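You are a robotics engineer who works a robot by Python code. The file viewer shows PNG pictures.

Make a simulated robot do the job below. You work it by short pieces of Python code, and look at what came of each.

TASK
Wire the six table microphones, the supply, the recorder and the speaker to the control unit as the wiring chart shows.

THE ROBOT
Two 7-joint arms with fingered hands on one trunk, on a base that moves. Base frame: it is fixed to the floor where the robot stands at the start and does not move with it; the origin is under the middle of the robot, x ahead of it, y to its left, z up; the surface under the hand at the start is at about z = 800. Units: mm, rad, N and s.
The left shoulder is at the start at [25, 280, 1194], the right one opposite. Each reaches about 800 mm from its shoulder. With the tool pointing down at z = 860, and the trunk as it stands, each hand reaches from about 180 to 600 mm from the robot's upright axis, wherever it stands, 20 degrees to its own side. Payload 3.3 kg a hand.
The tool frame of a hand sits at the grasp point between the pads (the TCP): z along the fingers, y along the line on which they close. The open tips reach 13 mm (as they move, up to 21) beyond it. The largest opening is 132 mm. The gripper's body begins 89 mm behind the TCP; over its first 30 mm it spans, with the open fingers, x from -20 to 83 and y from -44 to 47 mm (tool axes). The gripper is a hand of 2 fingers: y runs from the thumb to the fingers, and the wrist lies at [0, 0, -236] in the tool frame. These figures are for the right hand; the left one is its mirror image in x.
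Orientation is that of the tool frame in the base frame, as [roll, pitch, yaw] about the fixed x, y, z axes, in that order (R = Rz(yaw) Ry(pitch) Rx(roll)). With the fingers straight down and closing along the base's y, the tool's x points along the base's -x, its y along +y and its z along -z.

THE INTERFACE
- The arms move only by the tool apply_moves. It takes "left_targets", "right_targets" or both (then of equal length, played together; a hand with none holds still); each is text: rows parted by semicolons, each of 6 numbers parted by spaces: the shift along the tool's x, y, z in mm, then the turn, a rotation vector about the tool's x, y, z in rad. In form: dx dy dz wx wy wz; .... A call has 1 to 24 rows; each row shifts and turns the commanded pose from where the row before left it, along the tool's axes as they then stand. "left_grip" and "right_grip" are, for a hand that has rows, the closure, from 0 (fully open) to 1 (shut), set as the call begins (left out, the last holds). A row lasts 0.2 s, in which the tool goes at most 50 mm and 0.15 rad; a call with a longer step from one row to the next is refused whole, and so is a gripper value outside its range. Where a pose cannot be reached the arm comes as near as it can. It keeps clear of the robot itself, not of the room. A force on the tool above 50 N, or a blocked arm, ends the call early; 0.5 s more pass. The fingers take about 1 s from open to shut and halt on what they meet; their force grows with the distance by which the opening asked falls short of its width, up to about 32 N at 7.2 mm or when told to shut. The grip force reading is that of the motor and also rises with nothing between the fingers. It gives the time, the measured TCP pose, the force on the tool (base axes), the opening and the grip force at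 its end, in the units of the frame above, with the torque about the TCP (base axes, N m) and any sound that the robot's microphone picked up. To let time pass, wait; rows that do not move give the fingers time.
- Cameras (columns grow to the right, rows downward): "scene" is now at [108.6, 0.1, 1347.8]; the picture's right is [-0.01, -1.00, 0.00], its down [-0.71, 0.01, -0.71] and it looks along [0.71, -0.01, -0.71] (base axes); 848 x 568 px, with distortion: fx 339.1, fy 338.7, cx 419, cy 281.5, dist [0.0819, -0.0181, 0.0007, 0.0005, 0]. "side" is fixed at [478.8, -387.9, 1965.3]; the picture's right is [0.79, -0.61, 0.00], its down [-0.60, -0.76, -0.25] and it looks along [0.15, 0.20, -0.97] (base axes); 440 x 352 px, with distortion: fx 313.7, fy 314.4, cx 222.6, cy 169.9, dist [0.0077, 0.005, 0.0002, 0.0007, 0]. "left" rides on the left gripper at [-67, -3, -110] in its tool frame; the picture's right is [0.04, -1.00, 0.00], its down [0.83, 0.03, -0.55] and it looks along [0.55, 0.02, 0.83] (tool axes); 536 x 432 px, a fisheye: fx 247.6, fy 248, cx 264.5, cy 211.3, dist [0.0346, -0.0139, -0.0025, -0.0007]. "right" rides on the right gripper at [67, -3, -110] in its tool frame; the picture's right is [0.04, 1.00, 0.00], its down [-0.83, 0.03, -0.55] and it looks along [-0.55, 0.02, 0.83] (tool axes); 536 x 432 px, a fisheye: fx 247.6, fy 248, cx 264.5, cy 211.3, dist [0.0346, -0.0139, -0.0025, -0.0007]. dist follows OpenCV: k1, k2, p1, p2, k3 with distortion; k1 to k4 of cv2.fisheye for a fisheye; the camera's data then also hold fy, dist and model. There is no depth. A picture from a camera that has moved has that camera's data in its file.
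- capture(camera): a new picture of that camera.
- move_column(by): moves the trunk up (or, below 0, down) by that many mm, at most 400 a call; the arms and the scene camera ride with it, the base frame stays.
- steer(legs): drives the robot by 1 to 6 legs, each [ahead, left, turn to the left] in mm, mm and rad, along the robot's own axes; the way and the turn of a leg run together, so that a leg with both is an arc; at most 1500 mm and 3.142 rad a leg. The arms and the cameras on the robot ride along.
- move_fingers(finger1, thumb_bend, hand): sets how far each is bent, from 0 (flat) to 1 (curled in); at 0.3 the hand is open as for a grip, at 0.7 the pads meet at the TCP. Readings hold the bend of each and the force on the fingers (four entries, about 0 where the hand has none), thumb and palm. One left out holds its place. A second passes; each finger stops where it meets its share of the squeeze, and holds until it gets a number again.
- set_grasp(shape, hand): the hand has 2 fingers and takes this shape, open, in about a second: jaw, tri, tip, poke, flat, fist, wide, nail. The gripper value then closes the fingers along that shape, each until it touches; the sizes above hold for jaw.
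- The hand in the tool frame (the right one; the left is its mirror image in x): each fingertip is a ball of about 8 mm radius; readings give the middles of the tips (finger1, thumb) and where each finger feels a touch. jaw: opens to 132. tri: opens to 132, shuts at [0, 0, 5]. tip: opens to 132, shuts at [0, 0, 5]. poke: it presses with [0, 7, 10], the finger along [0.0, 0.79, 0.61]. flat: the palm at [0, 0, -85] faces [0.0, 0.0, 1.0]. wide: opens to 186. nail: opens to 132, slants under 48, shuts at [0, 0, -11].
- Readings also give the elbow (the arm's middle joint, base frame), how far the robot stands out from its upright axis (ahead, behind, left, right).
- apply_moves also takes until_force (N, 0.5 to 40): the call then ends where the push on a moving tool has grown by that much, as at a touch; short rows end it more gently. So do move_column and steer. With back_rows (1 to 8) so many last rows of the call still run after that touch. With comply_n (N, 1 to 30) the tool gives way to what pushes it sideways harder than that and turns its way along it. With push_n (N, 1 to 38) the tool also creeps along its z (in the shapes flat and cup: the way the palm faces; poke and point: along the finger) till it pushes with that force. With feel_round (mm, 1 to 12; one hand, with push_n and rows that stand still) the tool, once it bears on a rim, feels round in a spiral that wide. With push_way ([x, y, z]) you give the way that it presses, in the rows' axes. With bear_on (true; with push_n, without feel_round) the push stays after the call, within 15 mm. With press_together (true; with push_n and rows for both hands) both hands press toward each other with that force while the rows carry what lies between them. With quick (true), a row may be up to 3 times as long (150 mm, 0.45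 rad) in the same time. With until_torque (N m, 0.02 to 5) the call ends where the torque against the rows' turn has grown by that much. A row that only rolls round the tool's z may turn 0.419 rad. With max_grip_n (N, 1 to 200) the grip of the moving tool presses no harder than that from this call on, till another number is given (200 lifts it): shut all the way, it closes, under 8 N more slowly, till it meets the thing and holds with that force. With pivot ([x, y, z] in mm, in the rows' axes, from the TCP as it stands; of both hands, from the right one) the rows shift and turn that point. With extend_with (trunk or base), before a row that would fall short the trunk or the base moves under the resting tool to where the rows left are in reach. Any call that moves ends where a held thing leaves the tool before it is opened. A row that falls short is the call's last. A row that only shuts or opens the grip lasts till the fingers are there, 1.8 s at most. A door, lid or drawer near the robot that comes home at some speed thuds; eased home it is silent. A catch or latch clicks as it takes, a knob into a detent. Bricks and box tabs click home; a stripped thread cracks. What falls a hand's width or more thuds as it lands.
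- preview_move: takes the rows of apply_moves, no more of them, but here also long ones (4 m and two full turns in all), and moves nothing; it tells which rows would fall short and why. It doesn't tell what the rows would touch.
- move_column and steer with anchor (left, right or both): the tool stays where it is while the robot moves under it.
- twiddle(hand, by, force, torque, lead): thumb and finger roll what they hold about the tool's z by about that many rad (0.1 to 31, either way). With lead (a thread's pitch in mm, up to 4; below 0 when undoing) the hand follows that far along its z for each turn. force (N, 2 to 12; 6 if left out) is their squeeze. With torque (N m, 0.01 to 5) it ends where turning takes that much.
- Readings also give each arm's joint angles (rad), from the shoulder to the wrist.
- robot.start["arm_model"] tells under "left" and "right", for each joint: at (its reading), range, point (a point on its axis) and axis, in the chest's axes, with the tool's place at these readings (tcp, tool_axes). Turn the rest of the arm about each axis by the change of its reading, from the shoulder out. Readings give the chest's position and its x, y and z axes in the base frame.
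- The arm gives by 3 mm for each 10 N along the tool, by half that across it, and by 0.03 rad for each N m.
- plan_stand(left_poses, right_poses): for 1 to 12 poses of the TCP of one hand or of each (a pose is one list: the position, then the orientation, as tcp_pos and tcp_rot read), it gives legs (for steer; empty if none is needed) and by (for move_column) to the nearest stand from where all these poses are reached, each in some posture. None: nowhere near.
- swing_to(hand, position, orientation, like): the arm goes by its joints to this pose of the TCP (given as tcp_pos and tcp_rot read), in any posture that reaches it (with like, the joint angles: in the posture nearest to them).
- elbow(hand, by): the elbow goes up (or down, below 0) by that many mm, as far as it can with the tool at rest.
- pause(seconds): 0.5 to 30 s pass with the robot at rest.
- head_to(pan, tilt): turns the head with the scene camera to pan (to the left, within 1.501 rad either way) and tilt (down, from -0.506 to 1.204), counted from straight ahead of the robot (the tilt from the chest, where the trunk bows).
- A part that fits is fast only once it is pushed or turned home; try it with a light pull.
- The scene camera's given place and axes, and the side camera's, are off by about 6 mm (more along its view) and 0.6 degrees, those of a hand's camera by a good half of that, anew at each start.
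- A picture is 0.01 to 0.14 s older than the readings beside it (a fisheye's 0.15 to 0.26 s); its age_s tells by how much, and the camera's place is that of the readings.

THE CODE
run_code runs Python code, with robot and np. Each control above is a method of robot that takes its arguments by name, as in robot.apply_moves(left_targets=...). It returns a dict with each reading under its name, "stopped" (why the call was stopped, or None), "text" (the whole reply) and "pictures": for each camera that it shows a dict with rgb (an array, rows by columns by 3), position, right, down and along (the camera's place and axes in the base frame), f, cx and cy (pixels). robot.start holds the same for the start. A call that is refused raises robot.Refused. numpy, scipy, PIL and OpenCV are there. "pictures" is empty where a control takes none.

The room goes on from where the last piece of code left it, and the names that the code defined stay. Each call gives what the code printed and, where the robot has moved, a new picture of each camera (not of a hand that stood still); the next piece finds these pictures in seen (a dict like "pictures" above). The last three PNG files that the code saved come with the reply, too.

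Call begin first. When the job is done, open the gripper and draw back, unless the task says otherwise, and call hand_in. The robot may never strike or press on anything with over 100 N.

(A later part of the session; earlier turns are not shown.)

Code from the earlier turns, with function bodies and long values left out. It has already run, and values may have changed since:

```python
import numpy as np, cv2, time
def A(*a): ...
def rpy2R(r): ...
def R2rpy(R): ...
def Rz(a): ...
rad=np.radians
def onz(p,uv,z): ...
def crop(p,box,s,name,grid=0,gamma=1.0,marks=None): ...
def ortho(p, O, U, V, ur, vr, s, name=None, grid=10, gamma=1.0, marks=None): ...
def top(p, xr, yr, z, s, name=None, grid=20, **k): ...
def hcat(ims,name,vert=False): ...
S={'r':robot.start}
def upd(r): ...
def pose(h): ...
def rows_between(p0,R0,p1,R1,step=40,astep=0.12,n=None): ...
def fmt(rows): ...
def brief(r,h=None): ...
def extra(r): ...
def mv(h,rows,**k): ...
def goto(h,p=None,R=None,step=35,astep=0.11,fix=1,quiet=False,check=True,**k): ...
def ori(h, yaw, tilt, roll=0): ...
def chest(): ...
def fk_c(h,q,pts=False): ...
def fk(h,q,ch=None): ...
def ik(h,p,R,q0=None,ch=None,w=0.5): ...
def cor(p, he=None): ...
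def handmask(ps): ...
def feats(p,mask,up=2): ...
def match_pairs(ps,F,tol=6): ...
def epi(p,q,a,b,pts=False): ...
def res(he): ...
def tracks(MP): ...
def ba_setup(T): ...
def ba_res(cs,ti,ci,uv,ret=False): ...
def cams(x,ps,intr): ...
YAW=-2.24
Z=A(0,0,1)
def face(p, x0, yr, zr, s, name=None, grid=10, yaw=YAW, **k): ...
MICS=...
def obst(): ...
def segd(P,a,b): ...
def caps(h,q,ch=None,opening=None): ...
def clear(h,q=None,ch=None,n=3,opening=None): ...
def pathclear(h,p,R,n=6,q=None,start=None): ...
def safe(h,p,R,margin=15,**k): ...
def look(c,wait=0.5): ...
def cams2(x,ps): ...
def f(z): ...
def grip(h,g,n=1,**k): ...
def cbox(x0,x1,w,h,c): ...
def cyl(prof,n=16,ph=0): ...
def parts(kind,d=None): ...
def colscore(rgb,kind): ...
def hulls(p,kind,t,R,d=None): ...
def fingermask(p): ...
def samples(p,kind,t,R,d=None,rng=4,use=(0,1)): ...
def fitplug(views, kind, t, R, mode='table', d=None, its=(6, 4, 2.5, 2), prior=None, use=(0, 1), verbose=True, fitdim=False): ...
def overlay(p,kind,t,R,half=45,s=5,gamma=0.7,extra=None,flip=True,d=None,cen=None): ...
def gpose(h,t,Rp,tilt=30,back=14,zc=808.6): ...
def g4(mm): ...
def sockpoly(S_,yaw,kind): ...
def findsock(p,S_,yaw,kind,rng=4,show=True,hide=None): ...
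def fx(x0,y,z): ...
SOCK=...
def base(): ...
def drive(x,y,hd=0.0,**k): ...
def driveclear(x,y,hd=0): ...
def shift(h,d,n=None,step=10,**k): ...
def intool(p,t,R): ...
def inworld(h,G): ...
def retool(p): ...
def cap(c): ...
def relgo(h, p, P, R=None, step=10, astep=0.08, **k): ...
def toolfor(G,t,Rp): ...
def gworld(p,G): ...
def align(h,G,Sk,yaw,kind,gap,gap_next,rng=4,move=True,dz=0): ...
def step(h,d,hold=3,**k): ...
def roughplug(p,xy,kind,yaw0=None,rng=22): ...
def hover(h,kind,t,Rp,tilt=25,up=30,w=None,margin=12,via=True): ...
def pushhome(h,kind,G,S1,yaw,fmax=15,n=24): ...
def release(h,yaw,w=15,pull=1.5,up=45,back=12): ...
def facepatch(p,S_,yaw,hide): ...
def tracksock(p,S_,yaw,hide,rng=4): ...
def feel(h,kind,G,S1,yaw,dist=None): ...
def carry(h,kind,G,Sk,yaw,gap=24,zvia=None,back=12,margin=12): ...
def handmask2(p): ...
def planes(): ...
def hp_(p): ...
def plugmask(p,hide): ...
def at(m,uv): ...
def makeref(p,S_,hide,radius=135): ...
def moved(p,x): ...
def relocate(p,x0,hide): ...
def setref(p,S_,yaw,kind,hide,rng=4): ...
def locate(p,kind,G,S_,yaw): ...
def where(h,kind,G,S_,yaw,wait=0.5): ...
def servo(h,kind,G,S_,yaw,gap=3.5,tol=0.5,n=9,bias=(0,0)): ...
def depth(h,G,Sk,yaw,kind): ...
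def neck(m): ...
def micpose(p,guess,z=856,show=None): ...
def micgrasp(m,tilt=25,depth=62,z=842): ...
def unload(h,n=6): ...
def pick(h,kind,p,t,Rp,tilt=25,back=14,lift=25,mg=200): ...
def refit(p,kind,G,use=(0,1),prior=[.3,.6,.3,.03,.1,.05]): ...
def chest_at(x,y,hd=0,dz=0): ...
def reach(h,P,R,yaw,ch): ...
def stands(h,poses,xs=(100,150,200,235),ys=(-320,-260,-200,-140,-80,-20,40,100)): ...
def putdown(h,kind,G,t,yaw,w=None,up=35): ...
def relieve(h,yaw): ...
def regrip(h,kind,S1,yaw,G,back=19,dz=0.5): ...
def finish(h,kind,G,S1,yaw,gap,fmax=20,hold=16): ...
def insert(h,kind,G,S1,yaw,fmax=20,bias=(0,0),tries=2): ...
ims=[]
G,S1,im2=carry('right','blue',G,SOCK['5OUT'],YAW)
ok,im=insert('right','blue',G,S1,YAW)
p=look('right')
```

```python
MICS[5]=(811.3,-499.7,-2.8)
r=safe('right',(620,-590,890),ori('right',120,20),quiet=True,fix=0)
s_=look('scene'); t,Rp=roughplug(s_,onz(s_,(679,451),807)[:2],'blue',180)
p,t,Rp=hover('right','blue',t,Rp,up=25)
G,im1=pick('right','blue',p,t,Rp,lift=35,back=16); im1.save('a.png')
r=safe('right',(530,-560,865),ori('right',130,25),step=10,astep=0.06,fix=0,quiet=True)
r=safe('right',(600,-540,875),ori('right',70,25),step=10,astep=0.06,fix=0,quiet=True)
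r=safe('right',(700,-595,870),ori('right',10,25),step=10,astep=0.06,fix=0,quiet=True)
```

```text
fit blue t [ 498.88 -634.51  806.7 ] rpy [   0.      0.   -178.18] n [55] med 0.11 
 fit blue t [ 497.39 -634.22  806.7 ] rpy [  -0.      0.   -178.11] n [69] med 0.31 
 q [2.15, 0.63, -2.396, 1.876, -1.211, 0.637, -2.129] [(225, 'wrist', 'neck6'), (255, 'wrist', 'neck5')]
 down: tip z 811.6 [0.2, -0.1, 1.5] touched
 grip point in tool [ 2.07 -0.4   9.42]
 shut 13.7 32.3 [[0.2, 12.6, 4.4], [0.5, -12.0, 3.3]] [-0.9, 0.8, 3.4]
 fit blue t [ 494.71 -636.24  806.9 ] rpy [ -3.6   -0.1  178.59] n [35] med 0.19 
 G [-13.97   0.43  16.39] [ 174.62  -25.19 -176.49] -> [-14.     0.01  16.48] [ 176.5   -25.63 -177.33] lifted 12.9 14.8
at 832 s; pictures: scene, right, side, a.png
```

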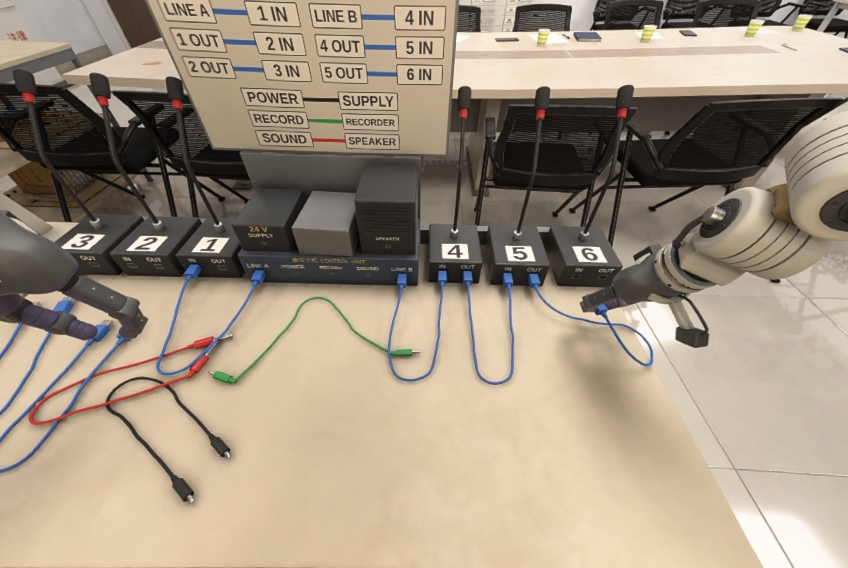

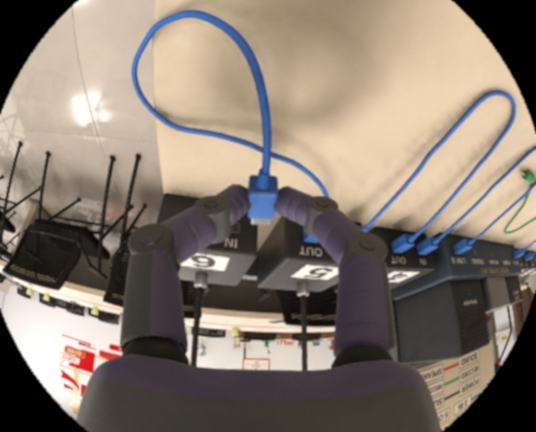

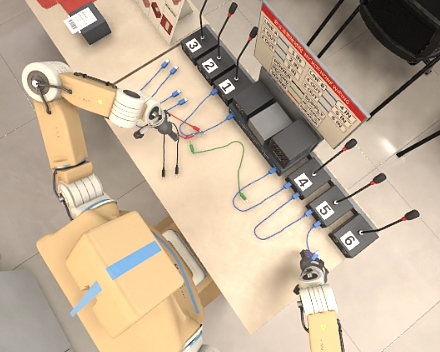

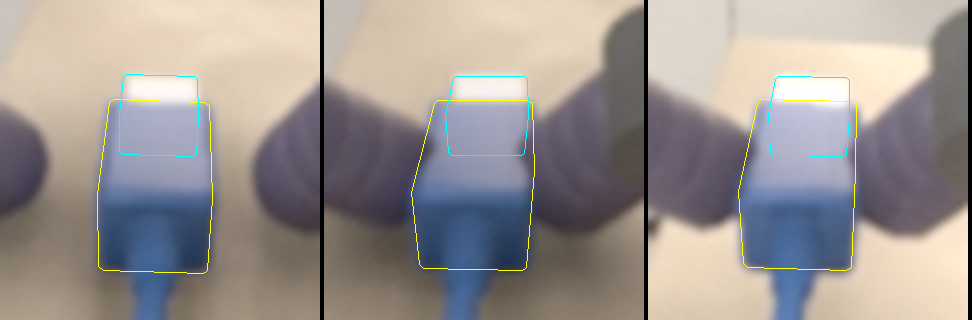

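```python
def square(G,h):
    a=R2rpy(G[1]); return (G[0],rpy2R([np.pi,a[1],np.pi if h=='right' else 0]))
G=square(G,'right')
G,S1,im2=carry('right','blue',G,SOCK['6IN'],YAW)
ok,im=insert('right','blue',G,S1,YAW,bias=(0,-0.4)); hcat([im2,im],'a.png',True); print(ok)
def release(h,yaw,w=15,pull=1.5,up=45,back=12):
    u=Rz(rad(yaw))[:,0]; Fs=[A(*S['r'][h+'_contact_force'])@u]; tot=0; lim=-Fs[0]*0.35+2.5
    for i in range(6):
        F=Fs[-1]
        if (i and F>pull) or tot>lim: break
        d=float(np.clip((pull+1-F)*0.22,1.0,2.5)); tot+=d
        r=step(h,-u*d); Fs.append(A(*r[h+'_contact_force'])@u); extra(r)
    print(' pull',np.array(Fs))
    r=step(h,u*1.5,1)
    r=grip(h,g4(w+10),n=2); extra(r)
    r=shift(h,Z*up-u*back,step=10,until_force=8); extra(r)
    return r
if ok: r=release('right',YAW)
```

```text
G [-13.95   0.01  16.59] [ 179.2   -25.94 -178.45] 14.5
 socket off dy 0.5 dz -0.7 score 31.6 n 72
 q [1.878, 0.696, -1.965, 1.71, -1.084, -0.229, 1.023] [(123, 'f2', 'neck6'), (148, 'f1', 'neck5')]
 servo (8.1 -0.2 -0.3 c0.95) (3.4 0.5 0.1 c0.94) (3.4 0.5 0.0 c0.94) (3.8 0.3 0.1 c0.95)
 feel: tip->socket [-4.48 -0.27 -0.5 ] c0.93 [-2.2, -1.4, -0.2] True
 push 7.9:-3,-2,1 | 6.0:-3,-1,0 | 5.5:-5,-1,-0 | 3.5:-7,-3,1
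 ball [-21.95   1.11   4.68] ball [-20.35  -1.07   1.33] ball [-20.33  -0.84   0.96] ball [-20.92  -0.45   0.15] shut 11.7 32.0 [1.0, 0.2, -1.2] [[-0.5, 12.9, 5.2], [0.6, -12.1, 3.7]]
 push 4.4:0,0,-1 | 4.3:-4,-0,-0 | 4.0:-6,-0,-2 | 3.5:-9,-0,-1 | 2.4:-13,-1,-2 | -1.1:-9,-1,-2 heard: snap | -1.4:-11,-1,-2
True
 pull [-11.45  -5.54  -0.83   1.01   0.21   0.5 ]
at 872 s; pictures: scene, right, side, a.png
```

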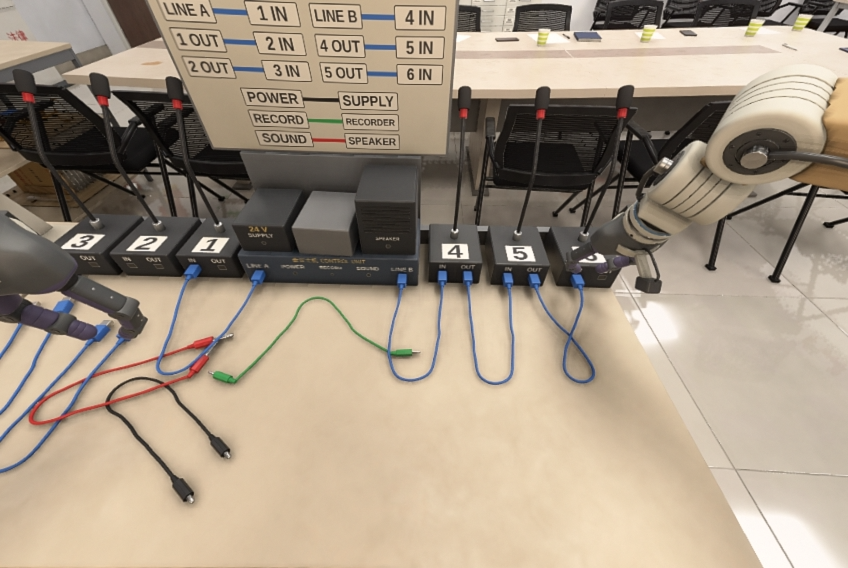

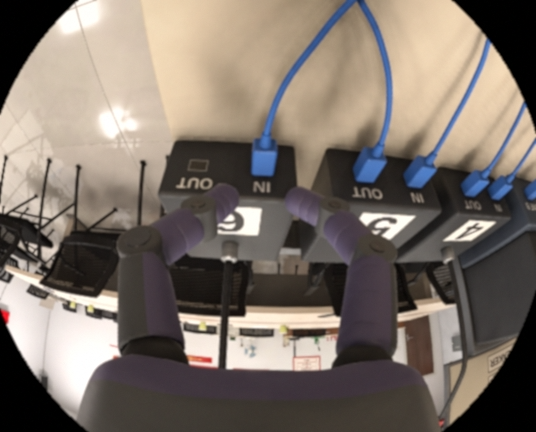

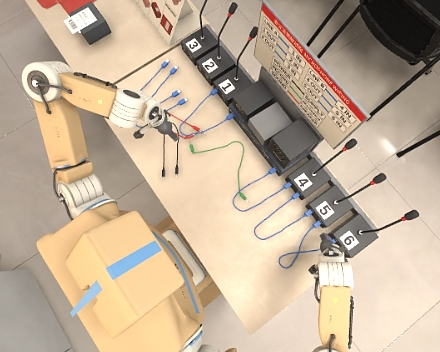

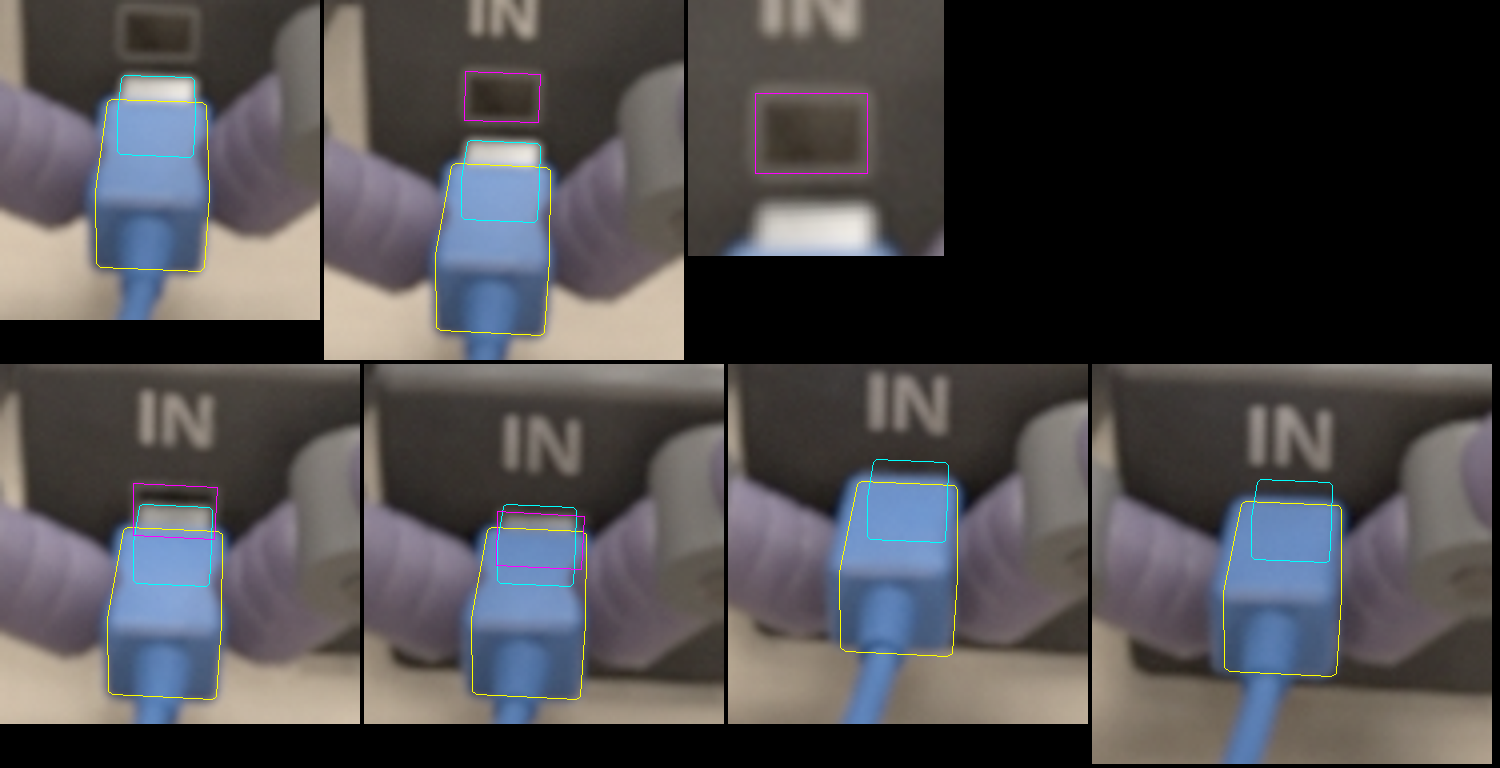

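```python
import inspect,types
fs={k:v for k,v in globals().items() if isinstance(v,types.FunctionType)}
r=safe('right',A(770,-590,930),ori('right',YAW,15),margin=10,quiet=True,fix=0); extra(r)
p=look('right'); 
i1=top(p,(700,860),(-680,-460),836,4,'a.png',20)
s=cap('scene'); sd=cap('side')
crop(s,(0,0,848,568),1.5,'b.png'); crop(sd,(0,0,440,352),3,'c.png'); print(clear('right'))
```

```text
[(110, 'f2', 'neck6'), (126, 'f1', 'neck5'), (217, 'f1', 'neck4')]
at 873 s; pictures: scene, right, side, a.png, b.png, c.png
```

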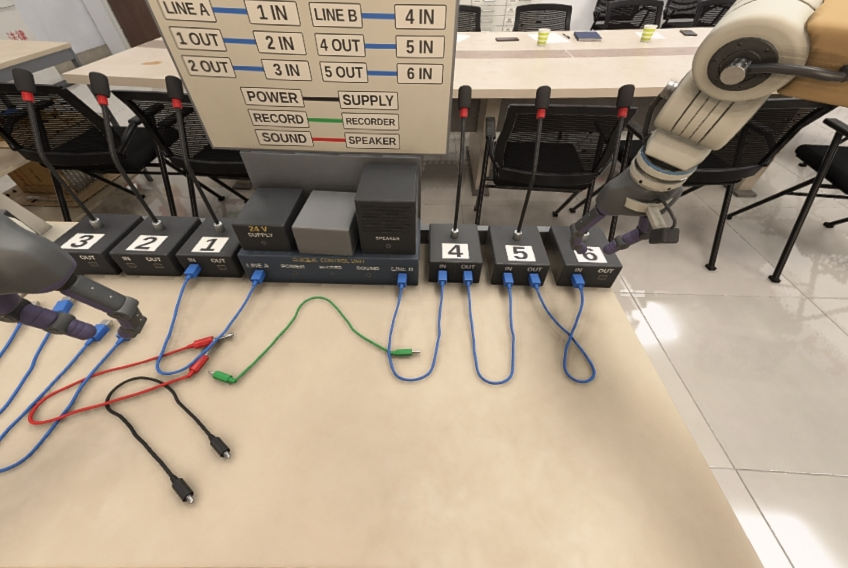

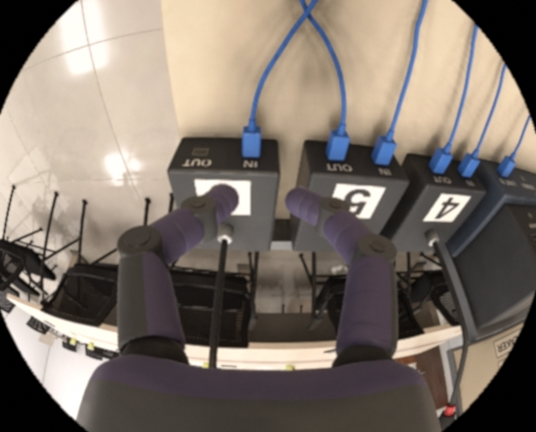

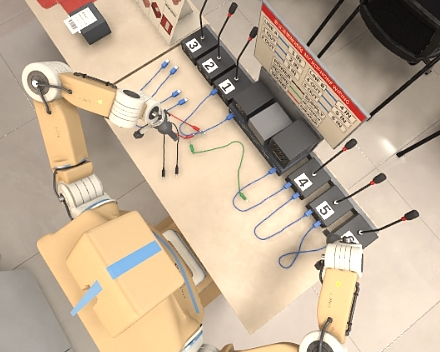

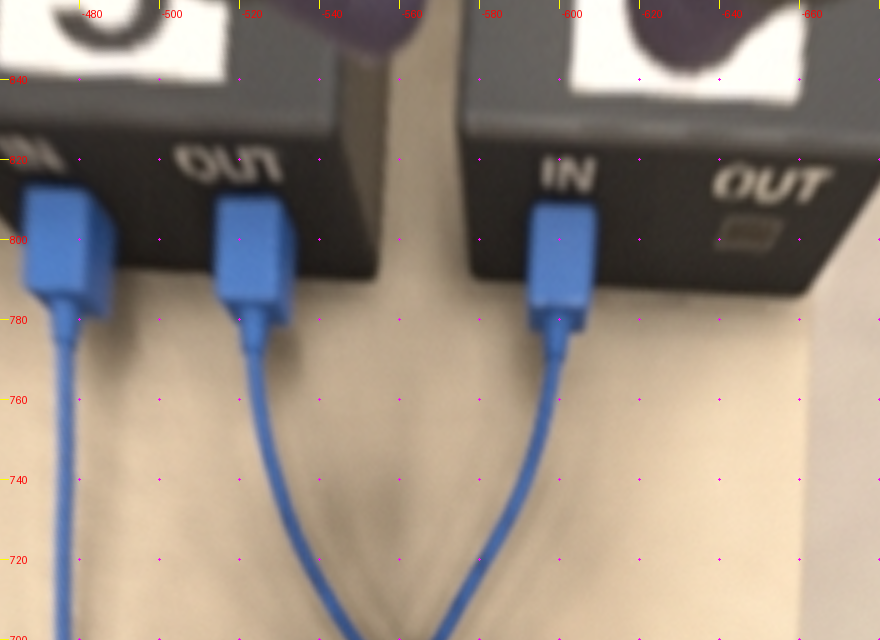

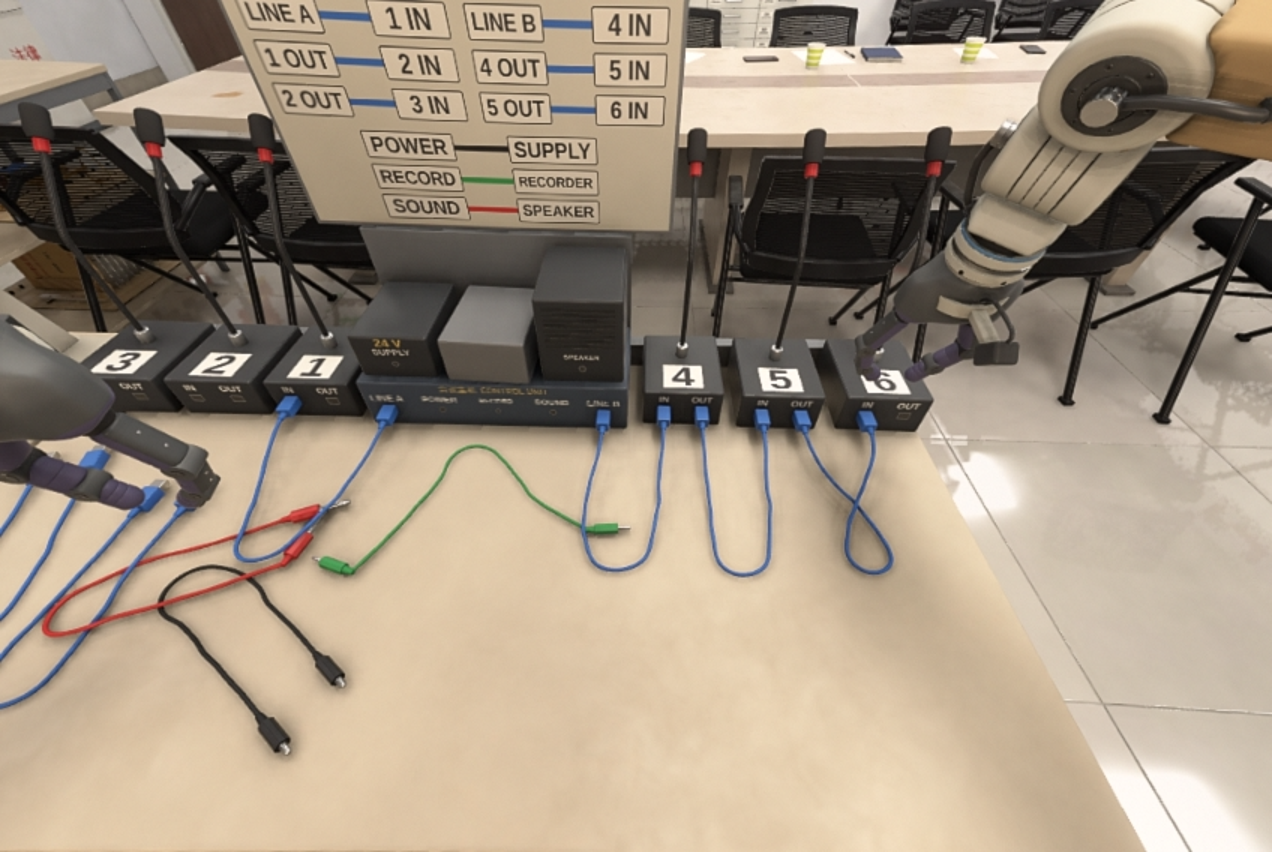

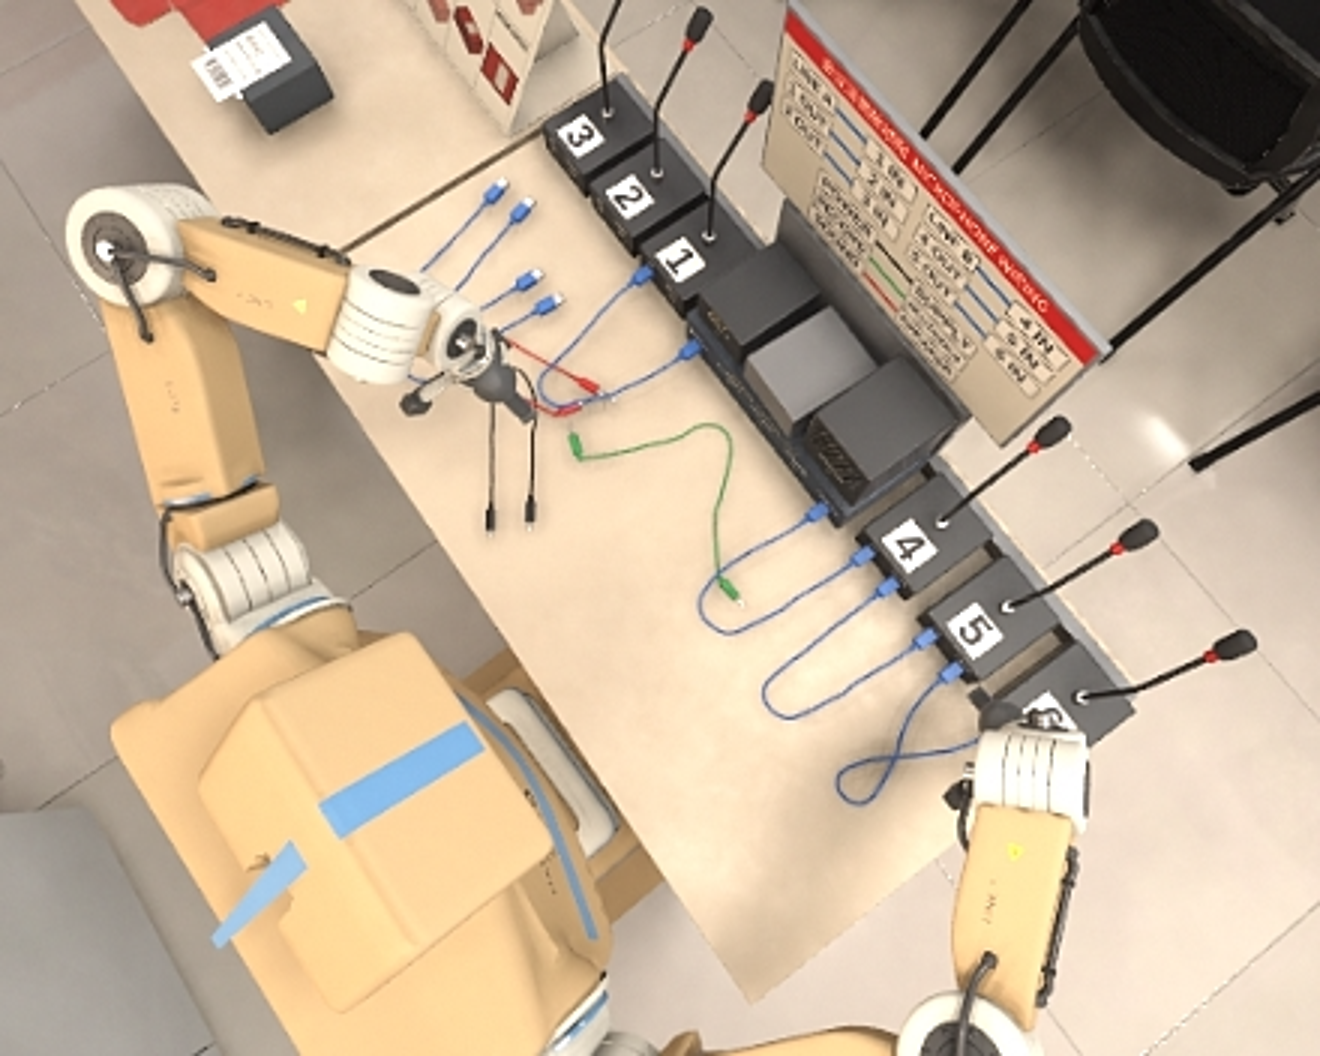

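```python
b=base(); print(b)
r=safe('right',A(b[0]+298,b[1]-390,1000),ori('right',-30,5),quiet=True,fix=0); extra(r)
print(driveclear(230,-130))
stands('left',[(gpose('left',A(715,217,807),Rz(rad(-4)),25)+(-4,)),(gpose('left',A(715,171,807),Rz(rad(-4)),25)+(-4,)),(gpose('left',SOCK['1OUT'],Rz(rad(-2)),25,zc=830)+(-2,)),(gpose('left',SOCK['2IN'],Rz(rad(-2)),25,zc=830)+(-2,))])
```

```text
[ 226.8 -300.3   -0. ]
(330, 'f1', 'neck1', 'left')
        -320   -260   -200   -140    -80    -20     40    100
 100   -0.86  -0.68  -0.55  -0.46  -0.48  -0.62  -0.79  -1.01
 150   -0.49  -0.31  -0.16  -0.09  -0.11  -0.25  -0.43  -0.70
 200   -0.14   0.00   0.02   0.11   0.17  -0.04  -0.12  -0.44
 235    0.00   0.01   0.11   0.18   0.23   0.09  -0.15  -0.26
at 875 s; pictures: scene, right, side
```

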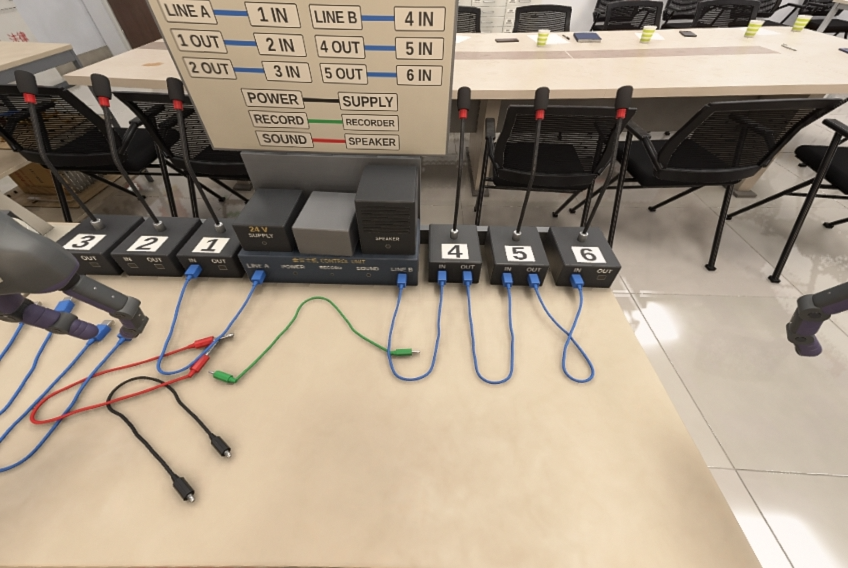

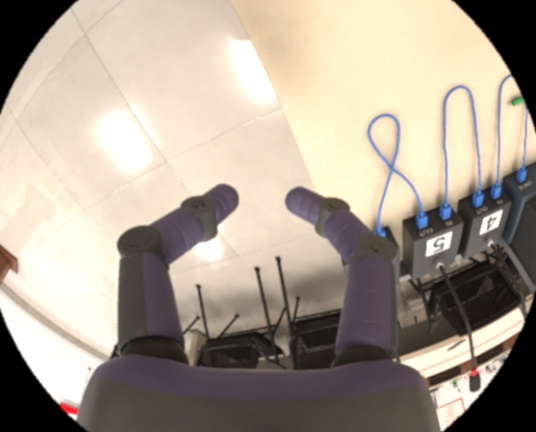

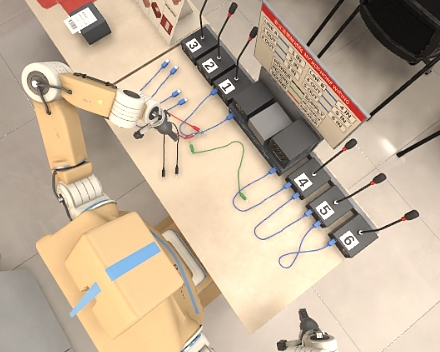

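```python
r=drive(232,-110); print(base())
r=safe('left',A(640,190,900),ori('left',0,5),quiet=True,fix=0); extra(r)
p=look('left'); top(p,(420,860),(-80,420),804,2.2,'a.png',50); crop(p,(0,0,536,432),2,'b.png')
```

```text
base [229.5, -106.6, 0.0] None
[ 229.5 -106.6    0. ]
at 879 s; pictures: scene, right, left, side, a.png, b.png
```

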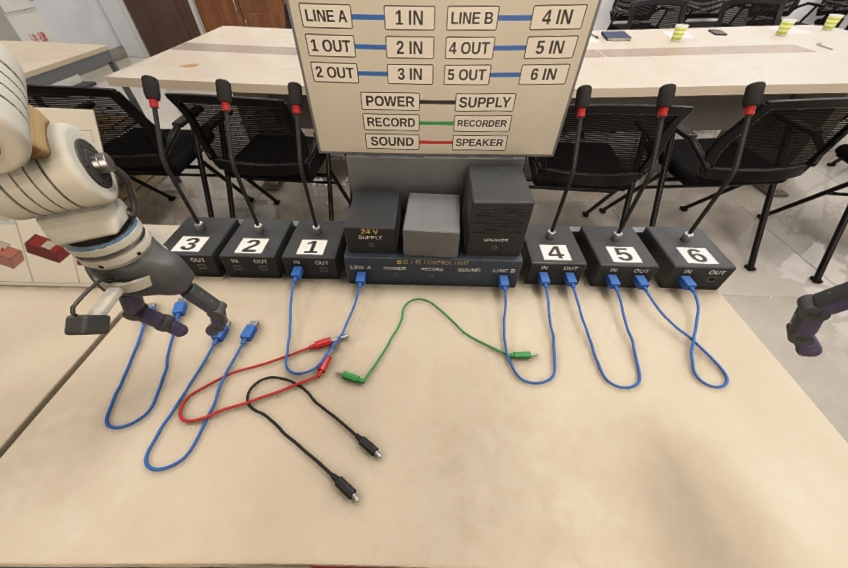

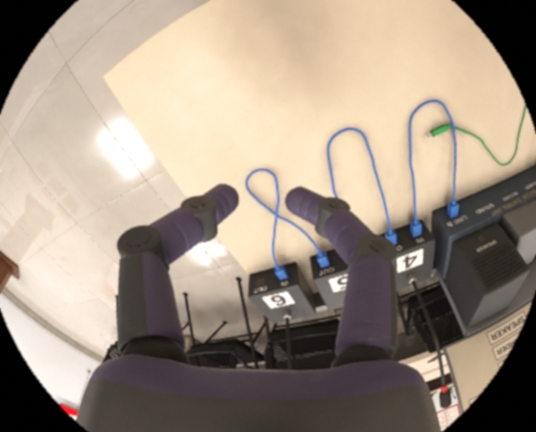

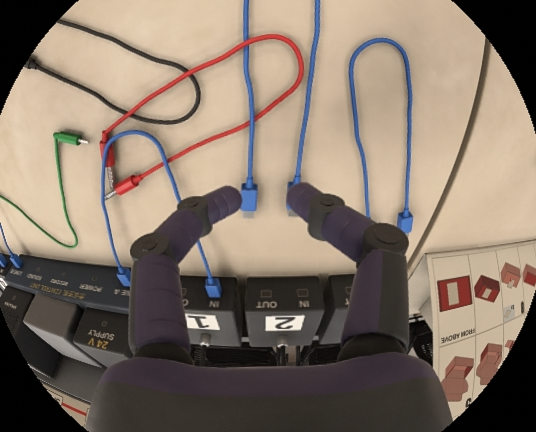

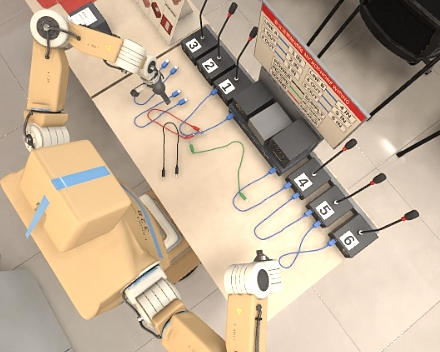

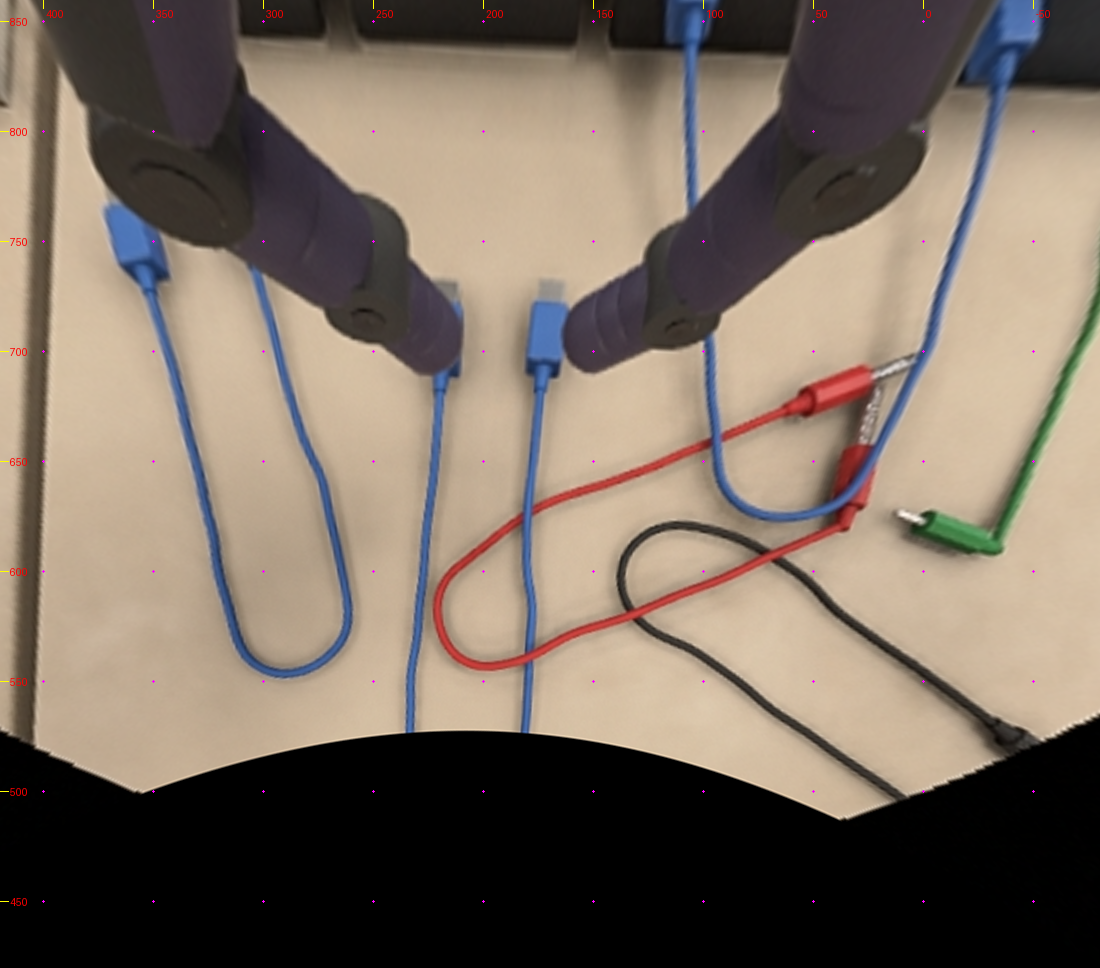

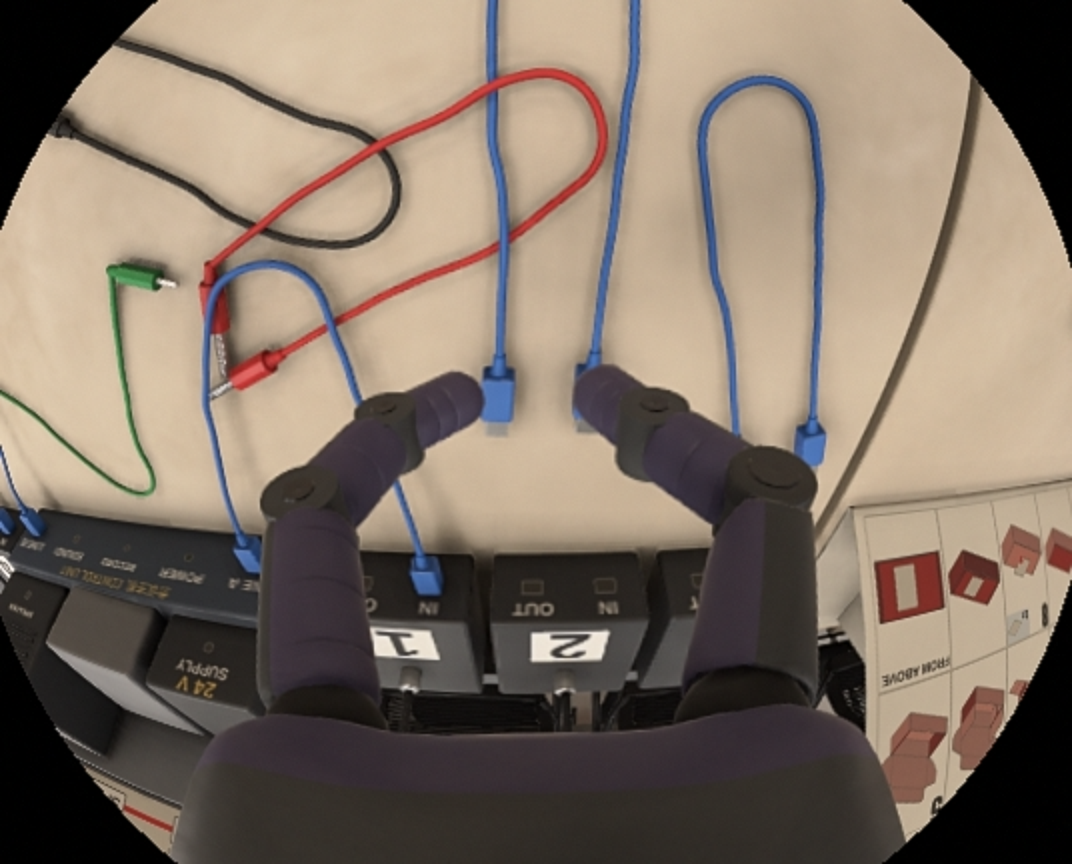

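```python
p0=p
r=safe('left',A(625,35,865),ori('left',-10,20),quiet=True,fix=0); extra(r)
p1=look('left'); a=top(p1,(560,740),(-50,130),806.6,4,None,20)
r=safe('left',A(625,-10,865),ori('left',-10,20),quiet=True,fix=0); extra(r)
p2=look('left'); b=top(p2,(560,740),(-50,130),806.6,4,None,20); hcat([a,b],'a.png')
```

```text
at 883 s; pictures: scene, left, side, a.png
```

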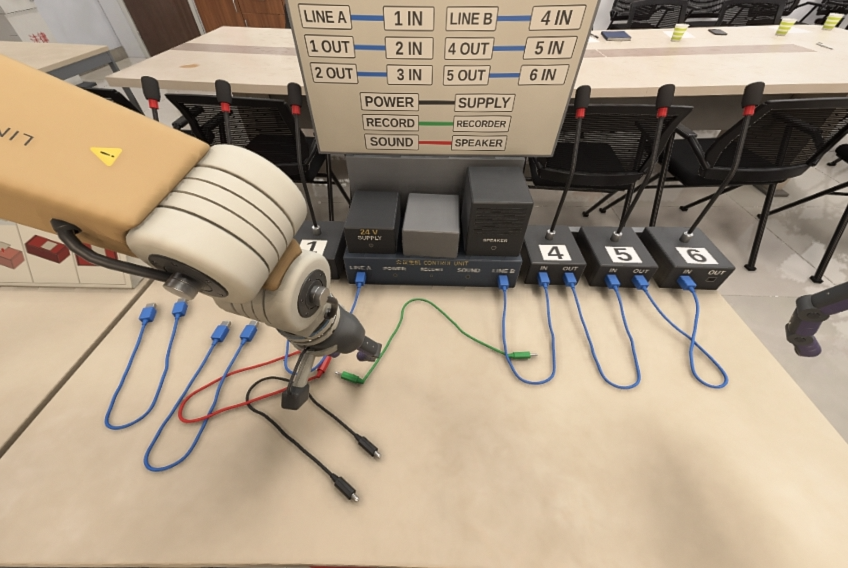

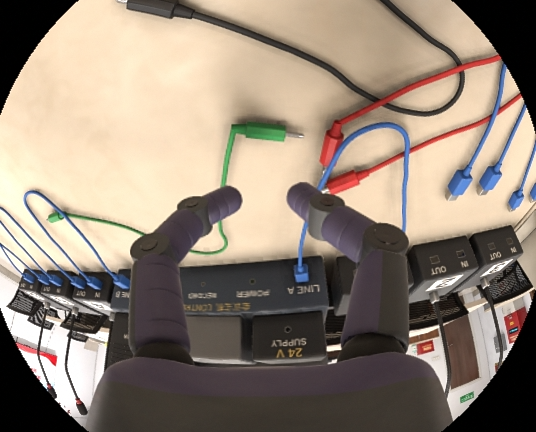

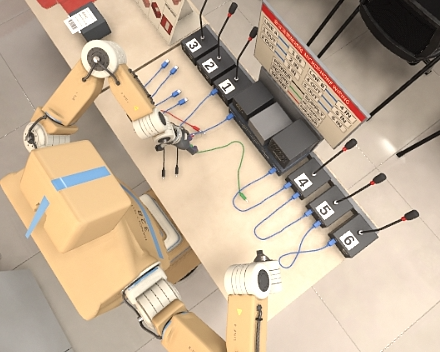

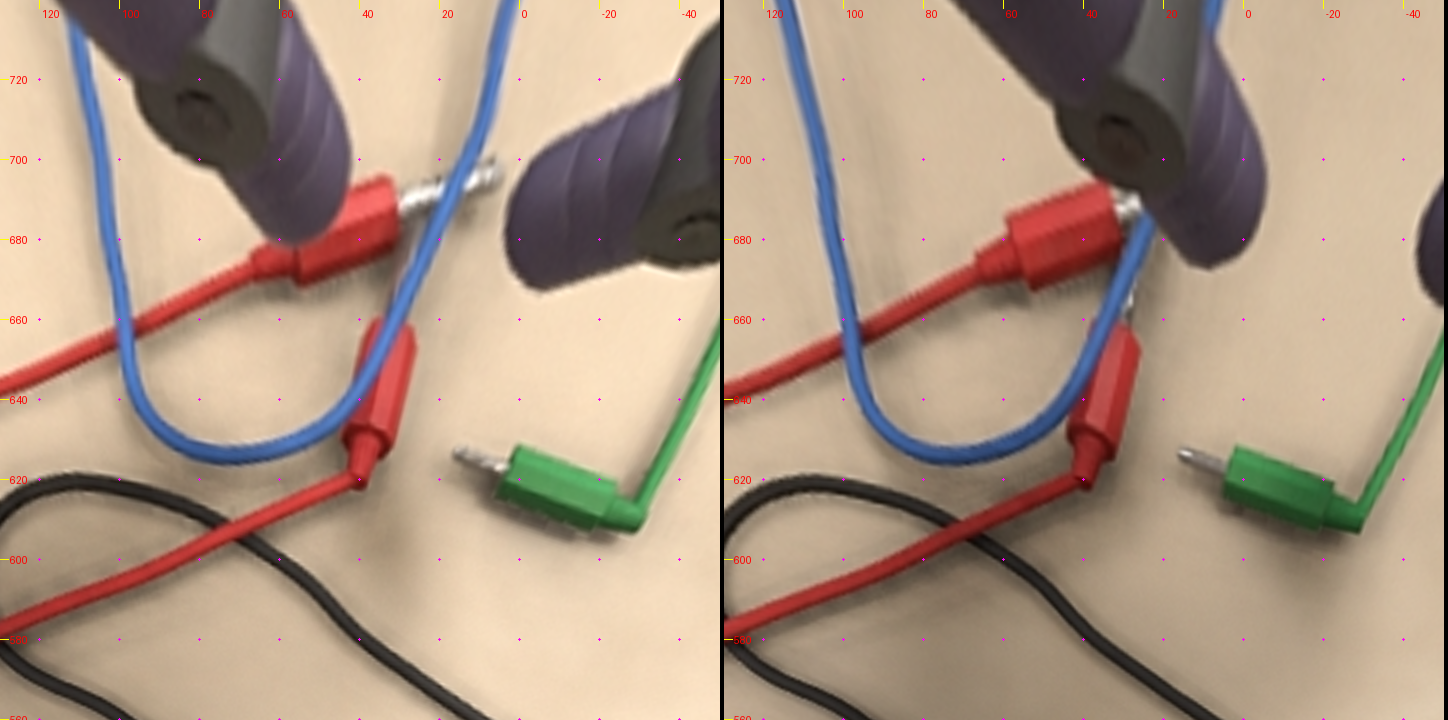

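```python
h='left'
R=ori(h,-10,15); B=A(620,40.5,818)
r=safe(h,B+Z*15-5*R[:,2],R,quiet=True,fix=0,grip=g4(3)); extra(r)
r=grip(h,g4(3),n=2)
p=look(h); print(S['r']['left_fingertips'],p['tcp']+5*p['R'][:,2])
top(p,(580,700),(-20,100),807,6,'a.png',10)
```

```text
[[-0.2, 9.7, 4.5], [-0.4, -10.0, 3.4]] [620.55  42.12 833.83]
at 885 s; pictures: scene, left, side, a.png
```

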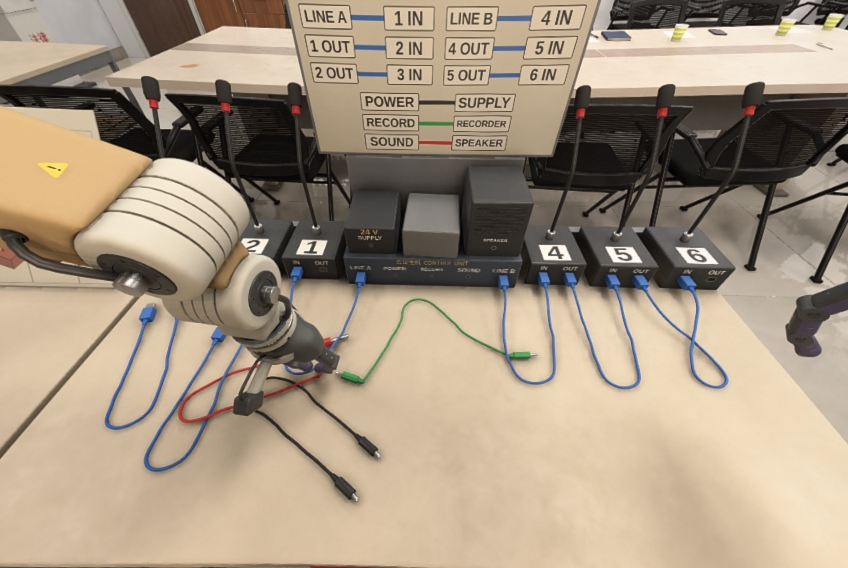

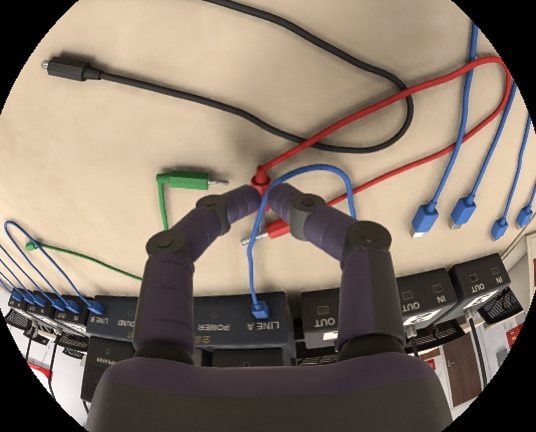

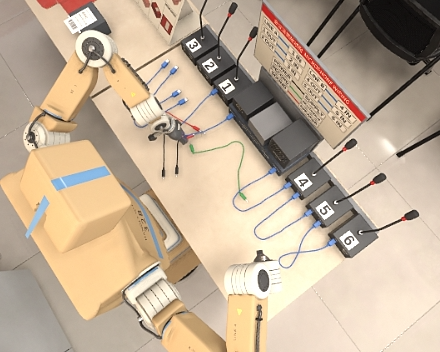

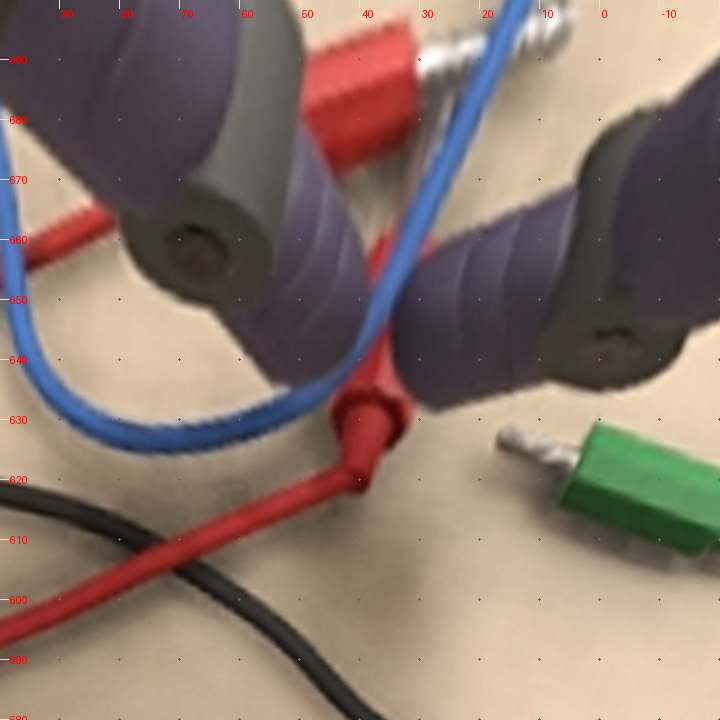

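```python
a=crop(p,(215,150,315,250),7,None,gamma=0.7)
r=shift(h,A(-12,0,0)); p3=look(h); b=crop(p3,(215,150,315,250),7,None,gamma=0.7); hcat([a,b],'a.png')
```

```text
at 886 s; pictures: scene, left, side, a.png
```

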